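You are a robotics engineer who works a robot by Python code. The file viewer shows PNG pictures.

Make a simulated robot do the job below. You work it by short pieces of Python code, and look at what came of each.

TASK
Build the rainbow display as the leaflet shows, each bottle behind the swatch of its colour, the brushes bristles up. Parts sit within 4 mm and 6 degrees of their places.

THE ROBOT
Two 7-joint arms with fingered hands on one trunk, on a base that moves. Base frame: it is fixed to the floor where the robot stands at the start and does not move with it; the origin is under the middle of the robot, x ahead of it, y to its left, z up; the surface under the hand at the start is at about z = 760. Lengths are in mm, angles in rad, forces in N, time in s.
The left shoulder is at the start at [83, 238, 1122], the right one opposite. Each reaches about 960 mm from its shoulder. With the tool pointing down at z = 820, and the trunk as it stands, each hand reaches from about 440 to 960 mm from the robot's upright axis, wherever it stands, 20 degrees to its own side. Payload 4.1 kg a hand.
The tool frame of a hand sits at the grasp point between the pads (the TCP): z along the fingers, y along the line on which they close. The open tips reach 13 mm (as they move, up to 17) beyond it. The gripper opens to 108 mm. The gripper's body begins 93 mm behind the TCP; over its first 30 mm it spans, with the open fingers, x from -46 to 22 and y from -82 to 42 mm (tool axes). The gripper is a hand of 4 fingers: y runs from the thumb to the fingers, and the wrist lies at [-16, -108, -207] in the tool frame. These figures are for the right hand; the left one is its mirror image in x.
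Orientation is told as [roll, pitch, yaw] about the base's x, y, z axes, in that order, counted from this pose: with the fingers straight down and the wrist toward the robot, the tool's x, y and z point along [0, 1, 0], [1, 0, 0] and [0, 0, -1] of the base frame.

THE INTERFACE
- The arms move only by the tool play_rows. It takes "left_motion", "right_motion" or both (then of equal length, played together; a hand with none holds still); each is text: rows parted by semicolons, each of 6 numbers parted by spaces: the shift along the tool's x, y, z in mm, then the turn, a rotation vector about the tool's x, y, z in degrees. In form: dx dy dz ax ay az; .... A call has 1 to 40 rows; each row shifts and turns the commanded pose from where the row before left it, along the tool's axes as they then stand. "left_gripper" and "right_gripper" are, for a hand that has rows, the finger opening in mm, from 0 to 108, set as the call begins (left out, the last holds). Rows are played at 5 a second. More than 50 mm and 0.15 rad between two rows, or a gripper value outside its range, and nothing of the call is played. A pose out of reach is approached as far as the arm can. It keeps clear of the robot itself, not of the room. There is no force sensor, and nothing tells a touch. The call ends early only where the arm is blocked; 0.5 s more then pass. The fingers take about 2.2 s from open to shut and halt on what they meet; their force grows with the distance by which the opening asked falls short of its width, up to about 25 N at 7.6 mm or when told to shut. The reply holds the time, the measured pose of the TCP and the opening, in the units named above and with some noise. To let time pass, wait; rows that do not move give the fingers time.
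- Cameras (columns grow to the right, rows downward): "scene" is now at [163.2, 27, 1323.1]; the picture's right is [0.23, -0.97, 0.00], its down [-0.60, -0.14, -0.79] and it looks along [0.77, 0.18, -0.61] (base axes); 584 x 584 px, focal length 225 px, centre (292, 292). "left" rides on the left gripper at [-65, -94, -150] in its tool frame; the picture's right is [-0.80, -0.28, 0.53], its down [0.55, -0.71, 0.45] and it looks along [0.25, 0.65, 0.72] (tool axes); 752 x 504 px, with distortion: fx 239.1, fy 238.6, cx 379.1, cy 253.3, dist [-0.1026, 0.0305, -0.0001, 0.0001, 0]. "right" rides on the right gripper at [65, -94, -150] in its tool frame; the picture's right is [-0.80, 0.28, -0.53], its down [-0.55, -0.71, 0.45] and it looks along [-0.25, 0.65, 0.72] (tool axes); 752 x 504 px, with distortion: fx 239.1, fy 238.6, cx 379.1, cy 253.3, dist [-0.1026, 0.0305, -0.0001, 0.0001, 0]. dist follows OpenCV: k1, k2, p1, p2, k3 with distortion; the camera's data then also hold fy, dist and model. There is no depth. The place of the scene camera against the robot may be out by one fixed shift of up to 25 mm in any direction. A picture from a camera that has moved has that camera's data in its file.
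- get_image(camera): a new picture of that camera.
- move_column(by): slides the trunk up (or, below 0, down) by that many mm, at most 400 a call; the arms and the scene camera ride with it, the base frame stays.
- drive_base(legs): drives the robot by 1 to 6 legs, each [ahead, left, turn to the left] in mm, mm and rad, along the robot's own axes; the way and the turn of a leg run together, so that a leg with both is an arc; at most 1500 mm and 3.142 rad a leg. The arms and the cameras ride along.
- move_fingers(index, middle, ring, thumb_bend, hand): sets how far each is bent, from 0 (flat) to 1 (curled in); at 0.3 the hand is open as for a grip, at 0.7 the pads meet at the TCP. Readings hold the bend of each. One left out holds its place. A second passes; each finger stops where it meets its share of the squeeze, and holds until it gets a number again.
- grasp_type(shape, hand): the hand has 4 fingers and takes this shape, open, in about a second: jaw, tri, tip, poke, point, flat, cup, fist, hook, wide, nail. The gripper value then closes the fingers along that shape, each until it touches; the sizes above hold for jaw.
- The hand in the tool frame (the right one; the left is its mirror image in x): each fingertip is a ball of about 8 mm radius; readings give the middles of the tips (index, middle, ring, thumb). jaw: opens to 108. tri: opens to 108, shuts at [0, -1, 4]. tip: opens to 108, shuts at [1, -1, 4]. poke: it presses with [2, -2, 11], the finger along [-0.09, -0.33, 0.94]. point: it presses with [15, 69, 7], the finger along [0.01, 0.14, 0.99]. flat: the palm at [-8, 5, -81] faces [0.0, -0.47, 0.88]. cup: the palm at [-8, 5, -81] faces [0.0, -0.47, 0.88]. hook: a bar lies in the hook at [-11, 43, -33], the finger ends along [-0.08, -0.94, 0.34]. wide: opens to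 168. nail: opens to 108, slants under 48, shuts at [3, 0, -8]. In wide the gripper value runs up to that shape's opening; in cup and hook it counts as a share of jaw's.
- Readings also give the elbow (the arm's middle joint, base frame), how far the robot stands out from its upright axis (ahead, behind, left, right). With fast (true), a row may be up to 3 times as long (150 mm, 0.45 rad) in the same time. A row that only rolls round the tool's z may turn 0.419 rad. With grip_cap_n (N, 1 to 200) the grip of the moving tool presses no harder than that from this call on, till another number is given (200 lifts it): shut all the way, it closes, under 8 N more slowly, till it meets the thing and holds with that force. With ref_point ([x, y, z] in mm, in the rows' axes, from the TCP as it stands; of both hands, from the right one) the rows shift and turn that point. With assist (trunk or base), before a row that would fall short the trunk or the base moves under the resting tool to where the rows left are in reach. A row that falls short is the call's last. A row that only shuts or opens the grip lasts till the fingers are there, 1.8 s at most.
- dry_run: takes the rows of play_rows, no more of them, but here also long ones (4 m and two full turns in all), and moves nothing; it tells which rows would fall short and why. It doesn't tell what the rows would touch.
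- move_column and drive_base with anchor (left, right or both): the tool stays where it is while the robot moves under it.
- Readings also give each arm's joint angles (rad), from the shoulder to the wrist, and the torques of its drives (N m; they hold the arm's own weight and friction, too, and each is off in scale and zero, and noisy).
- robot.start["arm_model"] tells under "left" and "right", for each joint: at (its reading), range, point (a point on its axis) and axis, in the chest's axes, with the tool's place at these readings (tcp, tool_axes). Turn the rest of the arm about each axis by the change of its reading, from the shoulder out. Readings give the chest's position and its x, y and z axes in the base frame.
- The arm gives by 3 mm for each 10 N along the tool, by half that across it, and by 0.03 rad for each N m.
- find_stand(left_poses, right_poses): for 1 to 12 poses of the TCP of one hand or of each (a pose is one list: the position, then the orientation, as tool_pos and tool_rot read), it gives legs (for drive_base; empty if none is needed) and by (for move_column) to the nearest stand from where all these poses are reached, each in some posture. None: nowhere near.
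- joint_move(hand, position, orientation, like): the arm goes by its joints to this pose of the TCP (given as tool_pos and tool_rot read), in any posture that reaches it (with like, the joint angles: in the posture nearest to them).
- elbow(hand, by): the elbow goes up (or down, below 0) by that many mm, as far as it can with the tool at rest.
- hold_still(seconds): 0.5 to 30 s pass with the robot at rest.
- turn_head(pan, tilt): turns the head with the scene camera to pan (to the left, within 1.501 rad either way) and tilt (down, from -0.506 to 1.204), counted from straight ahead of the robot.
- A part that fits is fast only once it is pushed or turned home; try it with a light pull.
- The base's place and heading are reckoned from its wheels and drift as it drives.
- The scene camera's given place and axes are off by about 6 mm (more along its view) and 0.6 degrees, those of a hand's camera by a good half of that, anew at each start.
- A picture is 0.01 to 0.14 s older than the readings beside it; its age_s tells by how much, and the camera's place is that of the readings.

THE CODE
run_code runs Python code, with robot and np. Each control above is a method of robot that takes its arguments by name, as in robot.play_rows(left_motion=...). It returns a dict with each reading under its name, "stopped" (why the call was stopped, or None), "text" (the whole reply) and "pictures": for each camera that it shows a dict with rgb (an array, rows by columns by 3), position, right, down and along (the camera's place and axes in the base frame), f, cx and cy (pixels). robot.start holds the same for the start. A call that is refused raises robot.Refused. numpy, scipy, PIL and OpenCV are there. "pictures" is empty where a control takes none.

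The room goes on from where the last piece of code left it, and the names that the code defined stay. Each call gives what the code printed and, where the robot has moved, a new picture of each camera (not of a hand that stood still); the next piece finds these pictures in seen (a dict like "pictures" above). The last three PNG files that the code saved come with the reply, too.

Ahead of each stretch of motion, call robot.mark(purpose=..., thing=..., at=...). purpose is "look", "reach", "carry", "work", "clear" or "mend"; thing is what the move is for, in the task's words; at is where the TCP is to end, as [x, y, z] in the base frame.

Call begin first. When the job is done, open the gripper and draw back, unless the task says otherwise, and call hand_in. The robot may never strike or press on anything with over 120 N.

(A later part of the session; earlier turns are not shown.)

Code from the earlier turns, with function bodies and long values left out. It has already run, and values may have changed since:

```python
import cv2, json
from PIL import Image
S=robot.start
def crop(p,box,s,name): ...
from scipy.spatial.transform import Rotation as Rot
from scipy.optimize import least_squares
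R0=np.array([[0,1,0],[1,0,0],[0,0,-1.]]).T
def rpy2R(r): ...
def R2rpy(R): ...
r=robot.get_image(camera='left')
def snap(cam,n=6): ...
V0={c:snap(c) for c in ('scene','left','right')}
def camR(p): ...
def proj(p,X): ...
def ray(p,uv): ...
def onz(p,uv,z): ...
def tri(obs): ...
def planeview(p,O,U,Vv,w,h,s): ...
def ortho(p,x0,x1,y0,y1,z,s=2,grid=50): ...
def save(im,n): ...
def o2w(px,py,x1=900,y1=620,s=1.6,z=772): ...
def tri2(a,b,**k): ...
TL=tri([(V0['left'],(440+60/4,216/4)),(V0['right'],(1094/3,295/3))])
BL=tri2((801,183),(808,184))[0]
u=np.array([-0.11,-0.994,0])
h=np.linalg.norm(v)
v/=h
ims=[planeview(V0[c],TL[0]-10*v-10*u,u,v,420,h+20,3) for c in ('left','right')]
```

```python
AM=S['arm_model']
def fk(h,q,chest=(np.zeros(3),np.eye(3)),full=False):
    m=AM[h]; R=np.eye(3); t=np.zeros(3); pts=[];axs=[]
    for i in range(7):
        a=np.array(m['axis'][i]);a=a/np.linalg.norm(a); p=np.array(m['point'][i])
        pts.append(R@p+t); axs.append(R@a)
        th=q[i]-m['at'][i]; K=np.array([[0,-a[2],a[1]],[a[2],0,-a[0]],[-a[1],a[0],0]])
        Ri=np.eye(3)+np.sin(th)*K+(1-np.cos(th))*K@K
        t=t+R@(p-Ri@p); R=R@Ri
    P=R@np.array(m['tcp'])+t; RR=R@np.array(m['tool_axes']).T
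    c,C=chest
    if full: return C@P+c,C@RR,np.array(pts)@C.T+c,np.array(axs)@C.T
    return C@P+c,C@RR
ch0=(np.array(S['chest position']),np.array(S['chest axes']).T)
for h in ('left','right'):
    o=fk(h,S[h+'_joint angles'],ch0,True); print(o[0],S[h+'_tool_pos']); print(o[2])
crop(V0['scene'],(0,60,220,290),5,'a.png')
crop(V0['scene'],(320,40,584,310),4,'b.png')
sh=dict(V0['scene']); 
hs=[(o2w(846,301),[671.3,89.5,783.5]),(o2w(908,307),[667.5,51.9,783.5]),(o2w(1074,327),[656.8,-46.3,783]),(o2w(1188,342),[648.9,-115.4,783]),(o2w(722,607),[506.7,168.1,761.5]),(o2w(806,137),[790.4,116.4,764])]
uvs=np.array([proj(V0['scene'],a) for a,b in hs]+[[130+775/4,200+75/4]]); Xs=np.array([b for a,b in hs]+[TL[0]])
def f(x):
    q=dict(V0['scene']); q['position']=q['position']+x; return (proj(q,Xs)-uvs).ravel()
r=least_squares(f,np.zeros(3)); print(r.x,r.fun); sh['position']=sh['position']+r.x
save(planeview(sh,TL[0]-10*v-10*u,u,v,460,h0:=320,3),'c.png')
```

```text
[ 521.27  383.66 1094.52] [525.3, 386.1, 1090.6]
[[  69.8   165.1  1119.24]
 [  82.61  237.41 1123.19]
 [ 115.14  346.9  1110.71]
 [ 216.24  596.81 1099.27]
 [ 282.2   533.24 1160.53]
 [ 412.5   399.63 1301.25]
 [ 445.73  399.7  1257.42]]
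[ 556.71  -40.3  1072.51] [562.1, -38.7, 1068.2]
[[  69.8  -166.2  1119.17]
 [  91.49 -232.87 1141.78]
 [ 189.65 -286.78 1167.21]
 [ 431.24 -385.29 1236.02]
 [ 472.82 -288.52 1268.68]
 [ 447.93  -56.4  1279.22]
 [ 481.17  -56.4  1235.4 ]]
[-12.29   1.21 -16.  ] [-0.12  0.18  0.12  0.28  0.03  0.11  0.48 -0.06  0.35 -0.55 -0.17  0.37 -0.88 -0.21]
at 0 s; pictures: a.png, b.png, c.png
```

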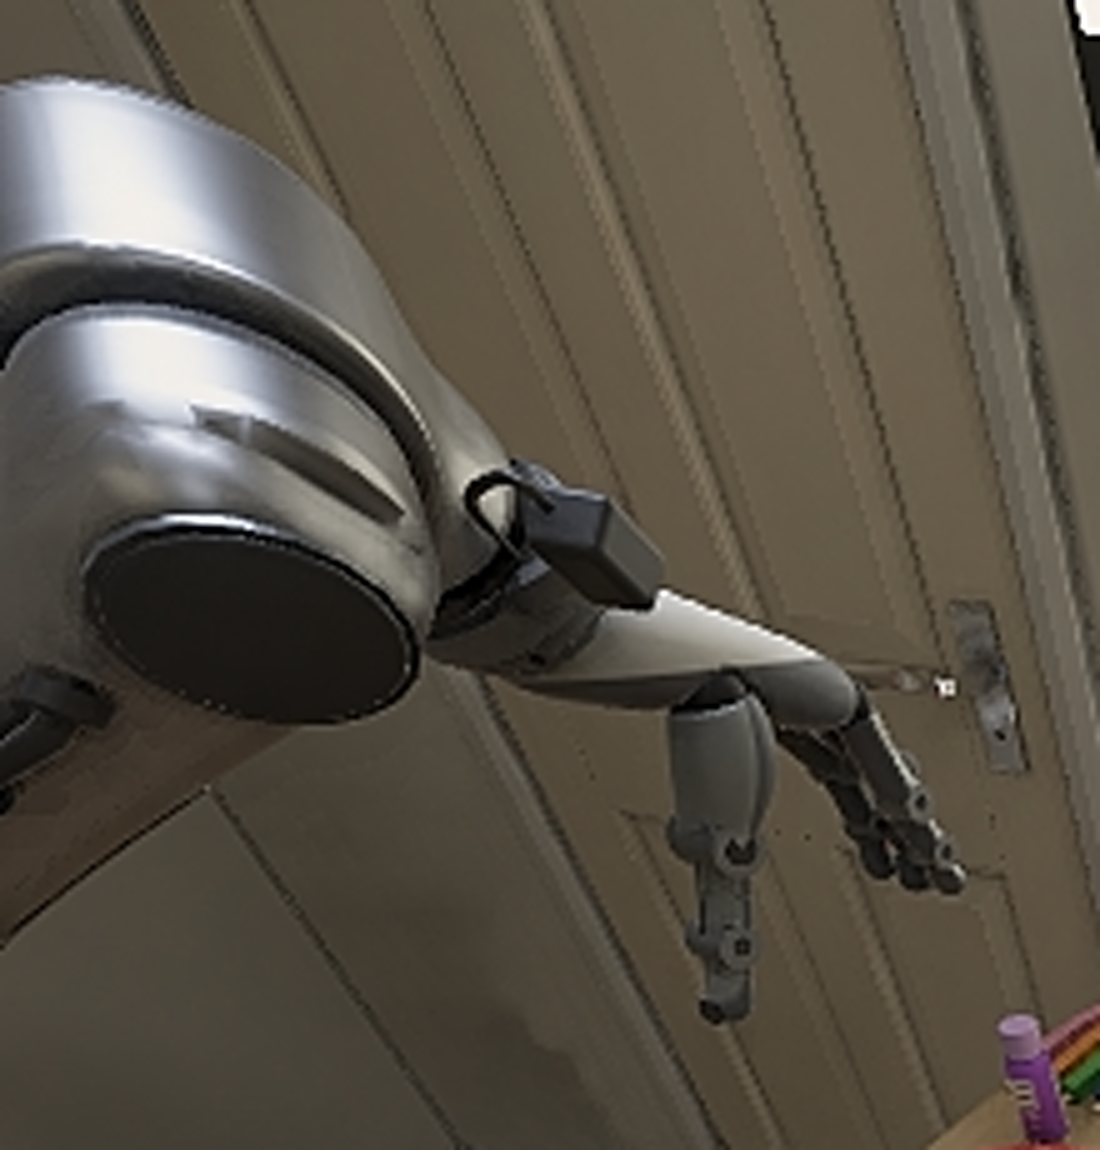

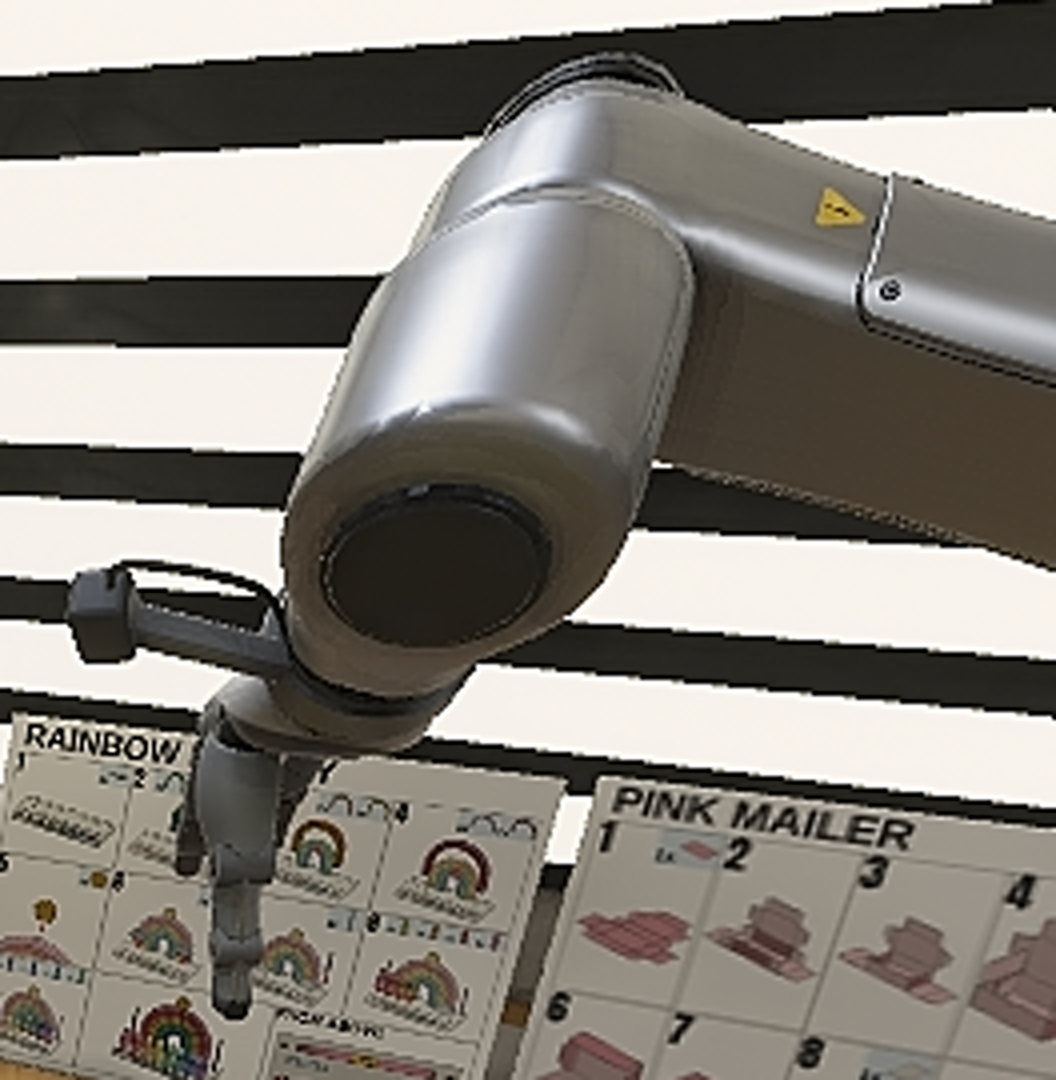

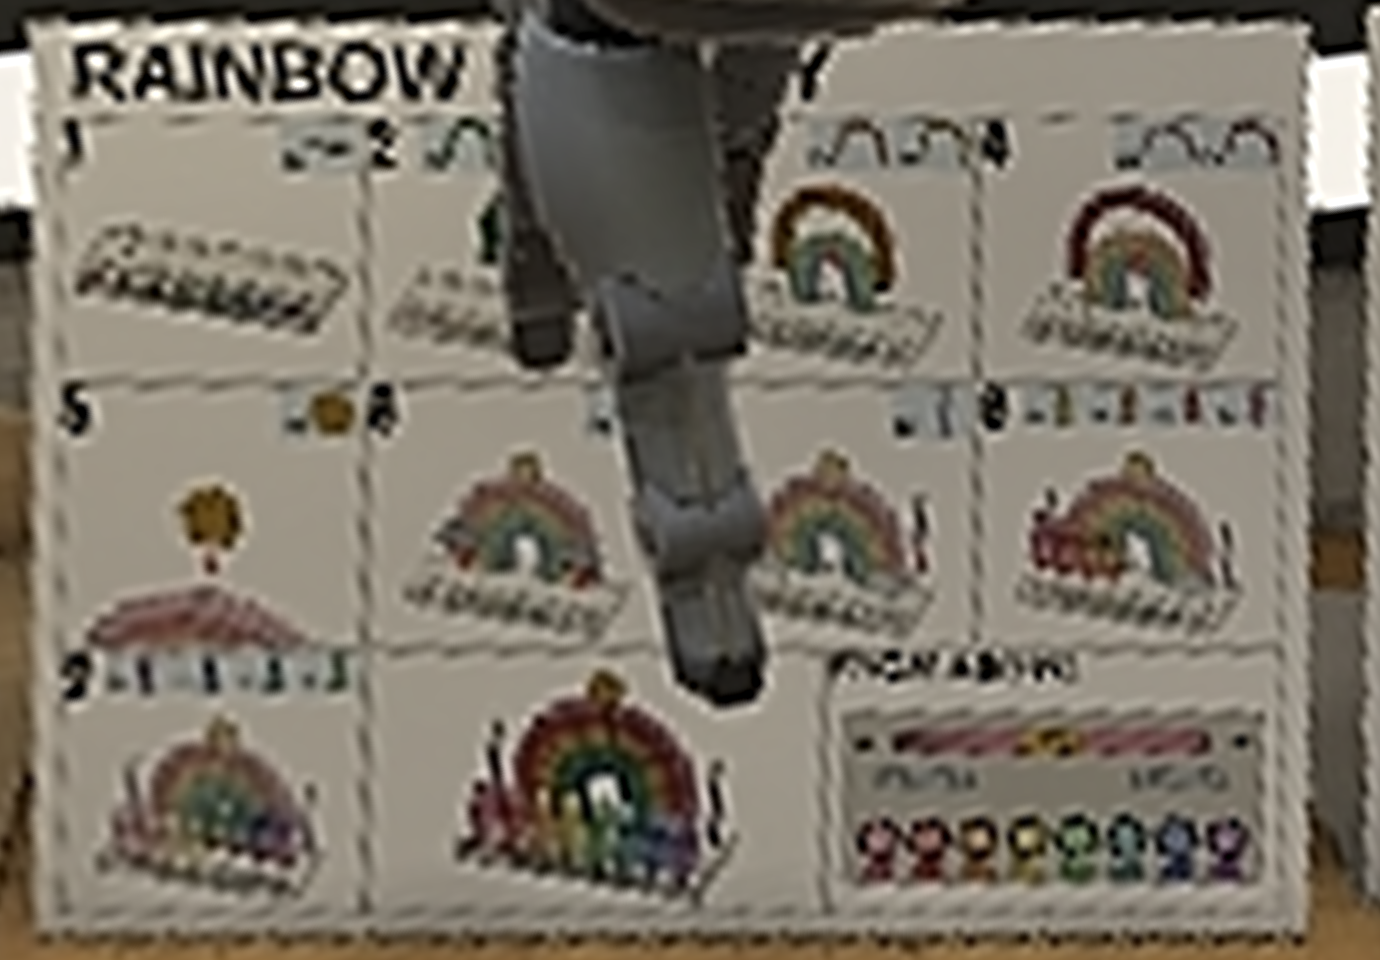

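```python
print('base front corner',tri2((625,860),(905,828)))
LIM={h:np.array(AM[h]['range']) for h in AM}
def ik(h,P,R,q0,chest,it=60,bias=0.05):
    q=np.array(q0,float); lo,hi=LIM[h].T; mid=(lo+hi)/2; half=(hi-lo)/2
    for i in range(it):
        p,r,pts,ax=fk(h,q,chest,True)
        e=np.r_[(P-p)/300,Rot.from_matrix(R@r.T).as_rotvec()]
        J=np.vstack([np.cross(ax,p-pts).T/300,ax.T])
        Ji=J.T@np.linalg.inv(J@J.T+1e-4*np.eye(6))
        g=-((q-mid)/half)**5*bias
        dq=Ji@e+(np.eye(7)-Ji@J)@g
        m=np.abs(dq).max(); dq*=min(1,0.25/m) if m>0 else 1
        q=np.clip(q+dq,lo+.02,hi-.02)
        if np.abs(e).max()<2e-4 and i>5: break
    p,r=fk(h,q,chest)
    return q,np.linalg.norm(P-p),Rot.from_matrix(R@r.T).magnitude()
def Rz(a): return Rot.from_euler('z',a,degrees=True).as_matrix()
def Ry(a): return Rot.from_euler('y',a,degrees=True).as_matrix()
def Rx(a): return Rot.from_euler('x',a,degrees=True).as_matrix()
def follow(h,q,keys,chest,n=10):
    out=[]; p,r=fk(h,q,chest)
    for name,P,R in keys:
        P=np.array(P,float); rv=Rot.from_matrix(R@r.T).as_rotvec(); worst=0; mm=9
        for s in np.linspace(0,1,n+1)[1:]:
            q,ep,er=ik(h,p+(P-p)*s,Rot.from_rotvec(rv*s).as_matrix()@r,q,chest,20)
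            worst=max(worst,ep+er*300); mm=min(mm,np.min(np.minimum(q-LIM[h][:,0],LIM[h][:,1]-q)))
        p,r=P,R
        print(f'{name:10s} err {worst:5.1f} margin {mm:.2f}',q,fk(h,q,chest,True)[2][3].round(0))
    return q
T=Rz(-6.3)
def chest_at(X,Y,hd,dz=0): return (np.array([X+3,Y+3,1119.+dz]),Rz(hd))
ch=chest_at(120,150,-6.3)
Rpick=T@Rz(-90)@R0; Rho=T@Ry(-90)@Rz(-90)@R0; Rdn=T@R0
print(Rho)
keys=[('above',(860,420,860),Rpick),('navy',(860,420,775),Rpick),('ho',(660,20,930),Rho),('back',(610,25,930),Rho),('teal',(610,430,775),Rpick),('ho',(660,0,930),Rho),('pink',(847,317,775),Rpick),('ho',(640,-100,950),Rho)]
follow('left',S['left_joint angles'],keys,ch)
keys=[('ho',(660,55,1000),Rdn),('navy',(653,-81,888),Rdn),('hop',(655,34,1130),Rdn),('pink',(653,-81,987),Rdn)]
follow('right',S['right_joint angles'],keys,ch)
```

```text
base front corner (array([257.47,  96.29,  94.28]), [array([2. , 1.6]), array([ 1.2, -1.9])])
[[ 0.   -0.11  0.99]
 [ 0.   -0.99 -0.11]
 [ 1.    0.   -0.  ]]
above      err   0.0 margin 0.25 [ 1.    0.87 -0.56  1.13  1.75 -1.61 -1.21] [ 549.  574. 1037.]
navy       err   0.0 margin 0.42 [ 0.96  0.83 -0.69  1.03  1.77 -1.47 -1.34] [ 548.  563. 1014.]
ho         err   0.0 margin 0.23 [ 0.37  0.26 -1.02  2.12 -0.58 -0.8  -0.65] [384. 426. 776.]
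back       err   0.0 margin 0.30 [ 0.32  0.26 -1.12  2.21 -0.68 -0.88 -0.64] [362. 432. 767.]
teal       err  81.4 margin 0.02 [ 0.59  1.46 -0.87  2.12  1.92 -0.92 -1.01] [ 380.  731. 1098.]
ho         err  19.0 margin 0.02 [ 0.57  0.35 -1.18  2.07 -0.67 -0.91 -0.36] [452. 438. 818.]
pink       err   0.0 margin 0.30 [ 1.09  0.85 -1.05  1.22  1.95 -1.2  -1.16] [ 564.  553. 1048.]
ho         err   0.0 margin 0.35 [ 0.86  0.18 -1.37  1.89 -0.64 -1.13 -0.16] [518. 344. 874.]
ho         err   0.0 margin 0.37 [ 1.8   0.86 -1.42  1.97 -1.89  1.4  -1.6 ] [ 496. -270. 1275.]
navy       err   0.0 margin 0.41 [ 1.6   1.15 -1.59  2.1  -2.14  1.14 -1.65] [ 432. -370. 1226.]
hop        err   0.0 margin 0.41 [ 2.03  0.99 -1.43  1.86 -1.62  1.41 -1.82] [ 440. -284. 1354.]
pink       err   0.0 margin 0.43 [ 1.78  1.23 -1.56  2.08 -1.89  1.18 -1.8 ] [ 402. -373. 1281.]
at 0 s; pictures: none, as the robot has not moved
```

```python
def trace(h,q,keys,chest,n=12):
    p,r=fk(h,q,chest)
    for name,P,R in keys:
        P=np.array(P,float); rv=Rot.from_matrix(R@r.T).as_rotvec()
        for s in np.linspace(0,1,n+1)[1:]:
            q,ep,er=ik(h,p+(P-p)*s,Rot.from_rotvec(rv*s).as_matrix()@r,q,chest,40,0.01)
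            print(name,round(s,2),round(ep,1),q,fk(h,q,chest,True)[2][3].round(0))
        p,r=P,R
    return q
q=np.array([ 0.32 , 0.26 ,-1.12 , 2.21, -0.68, -0.88, -0.64])
trace('left',q,[('teal',(610,430,830),Rpick),('ho',(660,0,930),Rho)],ch)
print(robot.find_stand(left_poses=[[860,420,775,*R2rpy(Rpick)],[610,430,775,*R2rpy(Rpick)],[660,20,930,*R2rpy(Rho)],[975,228,858,0,0,0]],right_poses=[[653,-81,888,*R2rpy(Rdn)],[655,34,1130,*R2rpy(Rdn)]])['text'])
```

```text
teal 0.08 0.0 [ 0.32  0.33 -1.1   2.33 -0.51 -0.99 -0.66] [368. 458. 774.]
teal 0.17 0.0 [ 0.33  0.41 -1.05  2.44 -0.34 -1.09 -0.65] [374. 486. 785.]
teal 0.25 15.0 [ 0.35  0.52 -1.    2.49 -0.17 -1.17 -0.59] [385. 523. 804.]
teal 0.33 46.9 [ 0.37  0.66 -0.94  2.49  0.02 -1.19 -0.49] [396. 569. 835.]
teal 0.42 68.1 [ 0.4   0.84 -0.88  2.49  0.22 -1.14 -0.38] [402. 622. 882.]
teal 0.5 74.6 [ 0.43  1.04 -0.84  2.49  0.42 -1.03 -0.29] [401. 670. 942.]
teal 0.58 66.0 [ 0.47  1.22 -0.83  2.49  0.63 -0.88 -0.26] [ 394.  704. 1005.]
teal 0.67 45.0 [ 0.52  1.36 -0.83  2.49  0.9  -0.76 -0.32] [ 384.  724. 1057.]
teal 0.75 12.8 [ 0.58  1.47 -0.84  2.49  1.22 -0.7  -0.47] [ 377.  732. 1099.]
teal 0.83 0.0 [ 0.64  1.53 -0.86  2.43  1.57 -0.71 -0.68] [ 373.  735. 1127.]
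teal 0.92 0.0 [ 0.67  1.55 -0.86  2.31  1.85 -0.81 -0.86] [ 372.  735. 1137.]
teal 1.0 0.0 [ 0.68  1.55 -0.86  2.17  2.03 -0.95 -0.99] [ 375.  734. 1136.]
ho 0.08 0.0 [ 0.69  1.54 -0.87  2.3   1.84 -0.81 -0.86] [ 376.  733. 1135.]
ho 0.17 0.0 [ 0.69  1.52 -0.9   2.41  1.57 -0.71 -0.68] [ 382.  731. 1126.]
ho 0.25 0.0 [ 0.66  1.45 -0.92  2.49  1.22 -0.69 -0.46] [ 391.  726. 1102.]
ho 0.33 20.3 [ 0.62  1.35 -0.92  2.49  0.9  -0.75 -0.3 ] [ 405.  715. 1063.]
ho 0.42 32.2 [ 0.61  1.23 -0.96  2.49  0.62 -0.83 -0.2 ] [ 422.  695. 1025.]
ho 0.5 30.8 [ 0.64  1.1  -1.04  2.49  0.36 -0.91 -0.13] [443. 668. 991.]
ho 0.58 16.8 [ 0.66  0.97 -1.12  2.49  0.14 -0.99 -0.11] [463. 634. 958.]
ho 0.67 0.0 [ 0.66  0.83 -1.17  2.48 -0.04 -1.06 -0.14] [474. 595. 923.]
ho 0.75 0.0 [ 0.66  0.71 -1.21  2.4  -0.21 -1.08 -0.18] [481. 556. 895.]
ho 0.83 0.0 [ 0.66  0.6  -1.24  2.31 -0.37 -1.07 -0.21] [484. 518. 874.]
ho 0.92 0.0 [ 0.67  0.5  -1.27  2.2  -0.53 -1.03 -0.22] [485. 483. 858.]
ho 1.0 0.0 [ 0.67  0.41 -1.28  2.07 -0.69 -0.98 -0.21] [485. 449. 847.]
legs: [[150.0, 225.0, 0.0], [0.0, 0.0, -0.524]]
by: 0.0
at 0 s; pictures: scene
```

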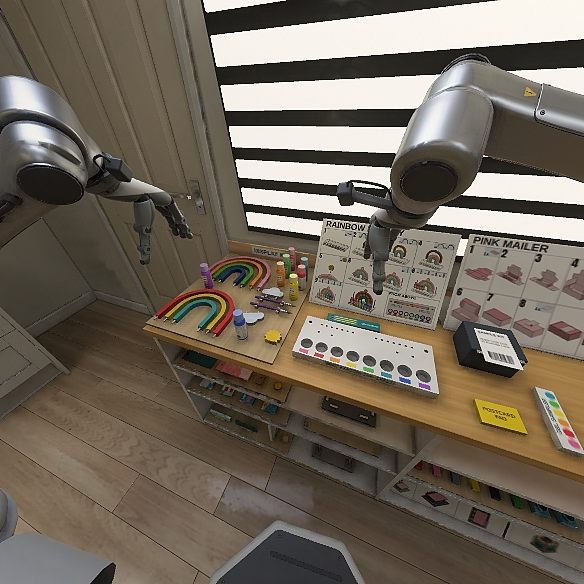

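```python
def rows_from(poses,P,R):
    out=[]
    for p,r in poses:
        d=R.T@(np.asarray(p)-P); a=np.degrees(Rot.from_matrix(R.T@r).as_rotvec())
        out.append(' '.join(f'{x:.3f}' for x in np.r_[d,a])); P,R=np.asarray(p,float),r
    return '; '.join(out)
def lin(P0,R0_,P1,R1,n):
    rv=Rot.from_matrix(R1@R0_.T).as_rotvec(); P0=np.asarray(P0,float);P1=np.asarray(P1,float)
    return [(P0+(P1-P0)*s,Rot.from_rotvec(rv*s).as_matrix()@R0_) for s in np.linspace(0,1,n+1)[1:]]
def virt(P,R,ch):
    c,C=ch; return ch0[0]+C.T@(np.asarray(P,float)-c), C.T@R
Pl,Rl=np.array(S['left_tool_pos']),rpy2R(S['left_tool_rot'])
Pr,Rr=np.array(S['right_tool_pos']),rpy2R(S['right_tool_rot'])
for X,Y,hd,dz in [(120,150,-6.3,0),(130,160,-12,0),(140,170,-12,0)]:
    ch=chest_at(X,Y,hd,dz)
    ps=[virt(P,R,ch) for P,R in [((860,420,860),Rpick),((860,420,775),Rpick),((860,420,900),Rpick),((760,220,930),T@Ry(-45)@Rz(-90)@R0),((660,20,930),Rho),((610,25,930),Rho),((640,200,930),T@Ry(-30)@Rz(-90)@R0),((610,430,850),Rpick),((610,430,775),Rpick)]]
    print(robot.dry_run(left_motion=rows_from(ps,Pl,Rl))['text'])
for ps in ([[860,420,775,*R2rpy(Rpick)]],[[610,430,775,*R2rpy(Rpick)]],[[660,20,930,*R2rpy(Rho)]],[[975,228,858,0,0,0]]):
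    print(robot.find_stand(left_poses=ps)['text'])
```

```text
every row is in reach
left fingertips at the last pose, as now bent (base frame): [[449.0, 267.0, 772.0], [468.0, 266.0, 772.0], [486.0, 266.0, 776.0], [465.0, 389.0, 774.0]]
left hand would fall short: row 7, 8, 9 (row 7: joint 4 at its end (1 is at the shoulder); short by 120.0 mm and 0.698 rad; another posture of the arm reaches the last pose; with assist the robot looks for a place from which the rows are in reach)
left fingertips at the last pose, as now bent (base frame): [[412.0, 298.0, 772.0], [431.0, 299.0, 772.0], [449.0, 300.0, 776.0], [416.0, 421.0, 774.0]]
left hand would fall short: row 7, 8, 9 (row 7: joint 4 at its end (1 is at the shoulder); short by 118.0 mm and 0.698 rad; another posture of the arm reaches the last pose; with assist the robot looks for a place from which the rows are in reach)
left fingertips at the last pose, as now bent (base frame): [[404.0, 286.0, 772.0], [423.0, 287.0, 772.0], [441.0, 289.0, 776.0], [408.0, 409.0, 774.0]]
legs: [[150.0, 225.0, 0.0], [0.0, 0.0, -0.524]]
by: 0.0
legs: [[75.0, 0.0, 0.0]]
by: 0.0
legs: []
by: 0.0
legs: [[150.0, 0.0, 0.0], [0.0, 0.0, -0.262]]
by: 0.0
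at 0 s; pictures: scene
```

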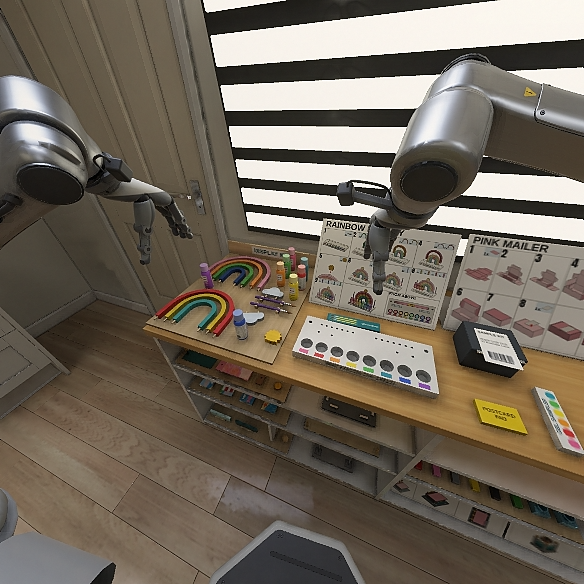

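```python
robot.mark(purpose="reach",thing="navy arc",at=[690,478,1090])
r=robot.drive_base(legs=[[110,160,-0.11]])
r=robot.turn_head(pan=-0.08,tilt=0.8)
print(r['text'])
V1={c:snap(c) for c in ('scene','left','right')}
```

```text
t: 2.9
left_tool_pos: [684.9, 472.5, 1092.1]
left_tool_rot: [-0.002, 0.001, -0.114]
left_width: 107.5
left_shape: jaw
left_bend: [0.3, 0.3, 0.3, 0.3]
left_fingertips: [[-9.4, 61.0, 3.7], [9.9, 61.3, 3.5], [28.1, 61.6, 0.1], [7.2, -60.7, 1.5]]
left_joint angles: [0.635, 1.372, 0.0, 2.316, 1.356, -1.721, 0.902]
left_joint torques: [13.92, 14.03, 8.45, -1.44, -1.27, 0.55, 0.0]
left_elbow: [401.3, 718.8, 1098.2]
right_tool_pos: [671.3, 47.1, 1068.3]
right_tool_rot: [-0.002, 0.003, -0.111]
right_width: 107.6
right_shape: jaw
right_bend: [0.3, 0.3, 0.3, 0.3]
right_fingertips: [[9.4, 60.5, 3.9], [-10.5, 61.9, 4.7], [-27.7, 62.1, -0.5], [-7.0, -60.6, 2.5]]
right_joint angles: [1.656, 0.841, -1.038, 1.887, -1.901, 1.676, -1.796]
right_joint torques: [24.38, 5.51, 10.29, -1.33, -0.15, -0.28, 0.15]
right_elbow: [506.5, -281.3, 1236.1]
trunk travel left (down, up): [-625.0, 315.0]
robot x, y, heading: [119.9, 147.4, -0.114]
stands out: [642.0, 289.0, 679.0, 452.0]
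chest position: [122.9, 149.8, 1117.2]
chest axes: [[0.9936, -0.1125, -0.0037], [0.1125, 0.9937, -0.0012], [0.0038, 0.0008, 1.0]]
head pan, tilt: [-0.08, 0.801]
at 3 s; pictures: scene, right, left
```

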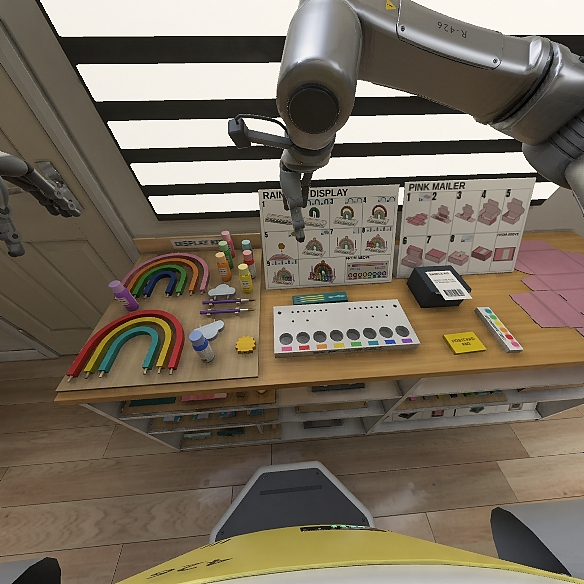

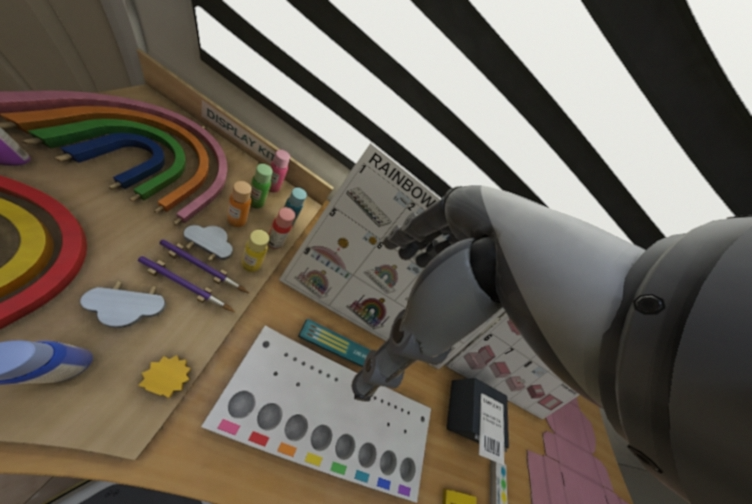

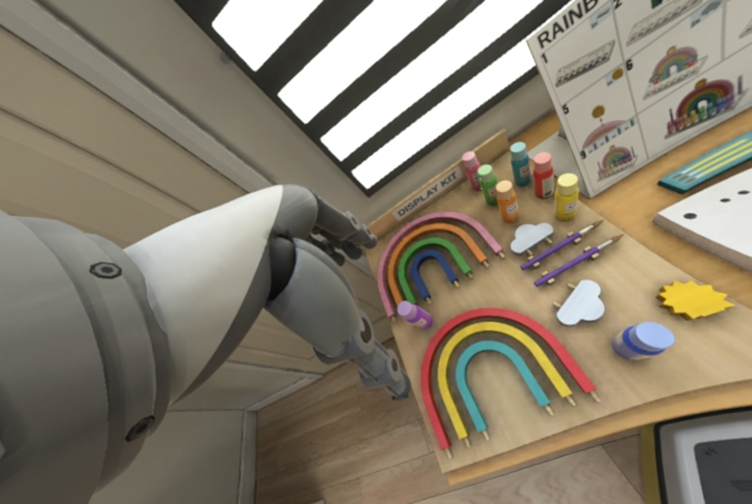

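```python
save(ortho(V1['left'],540,1060,100,640,778,2.6),'a.png')
save(ortho(V1['right'],540,1060,100,640,778,2.6),'b.png')
save(np.vstack([ortho(V1[c],490,720,-290,130,783,3.2) for c in ('right','scene')]),'c.png')
```

```text
at 3 s; pictures: a.png, b.png, c.png
```

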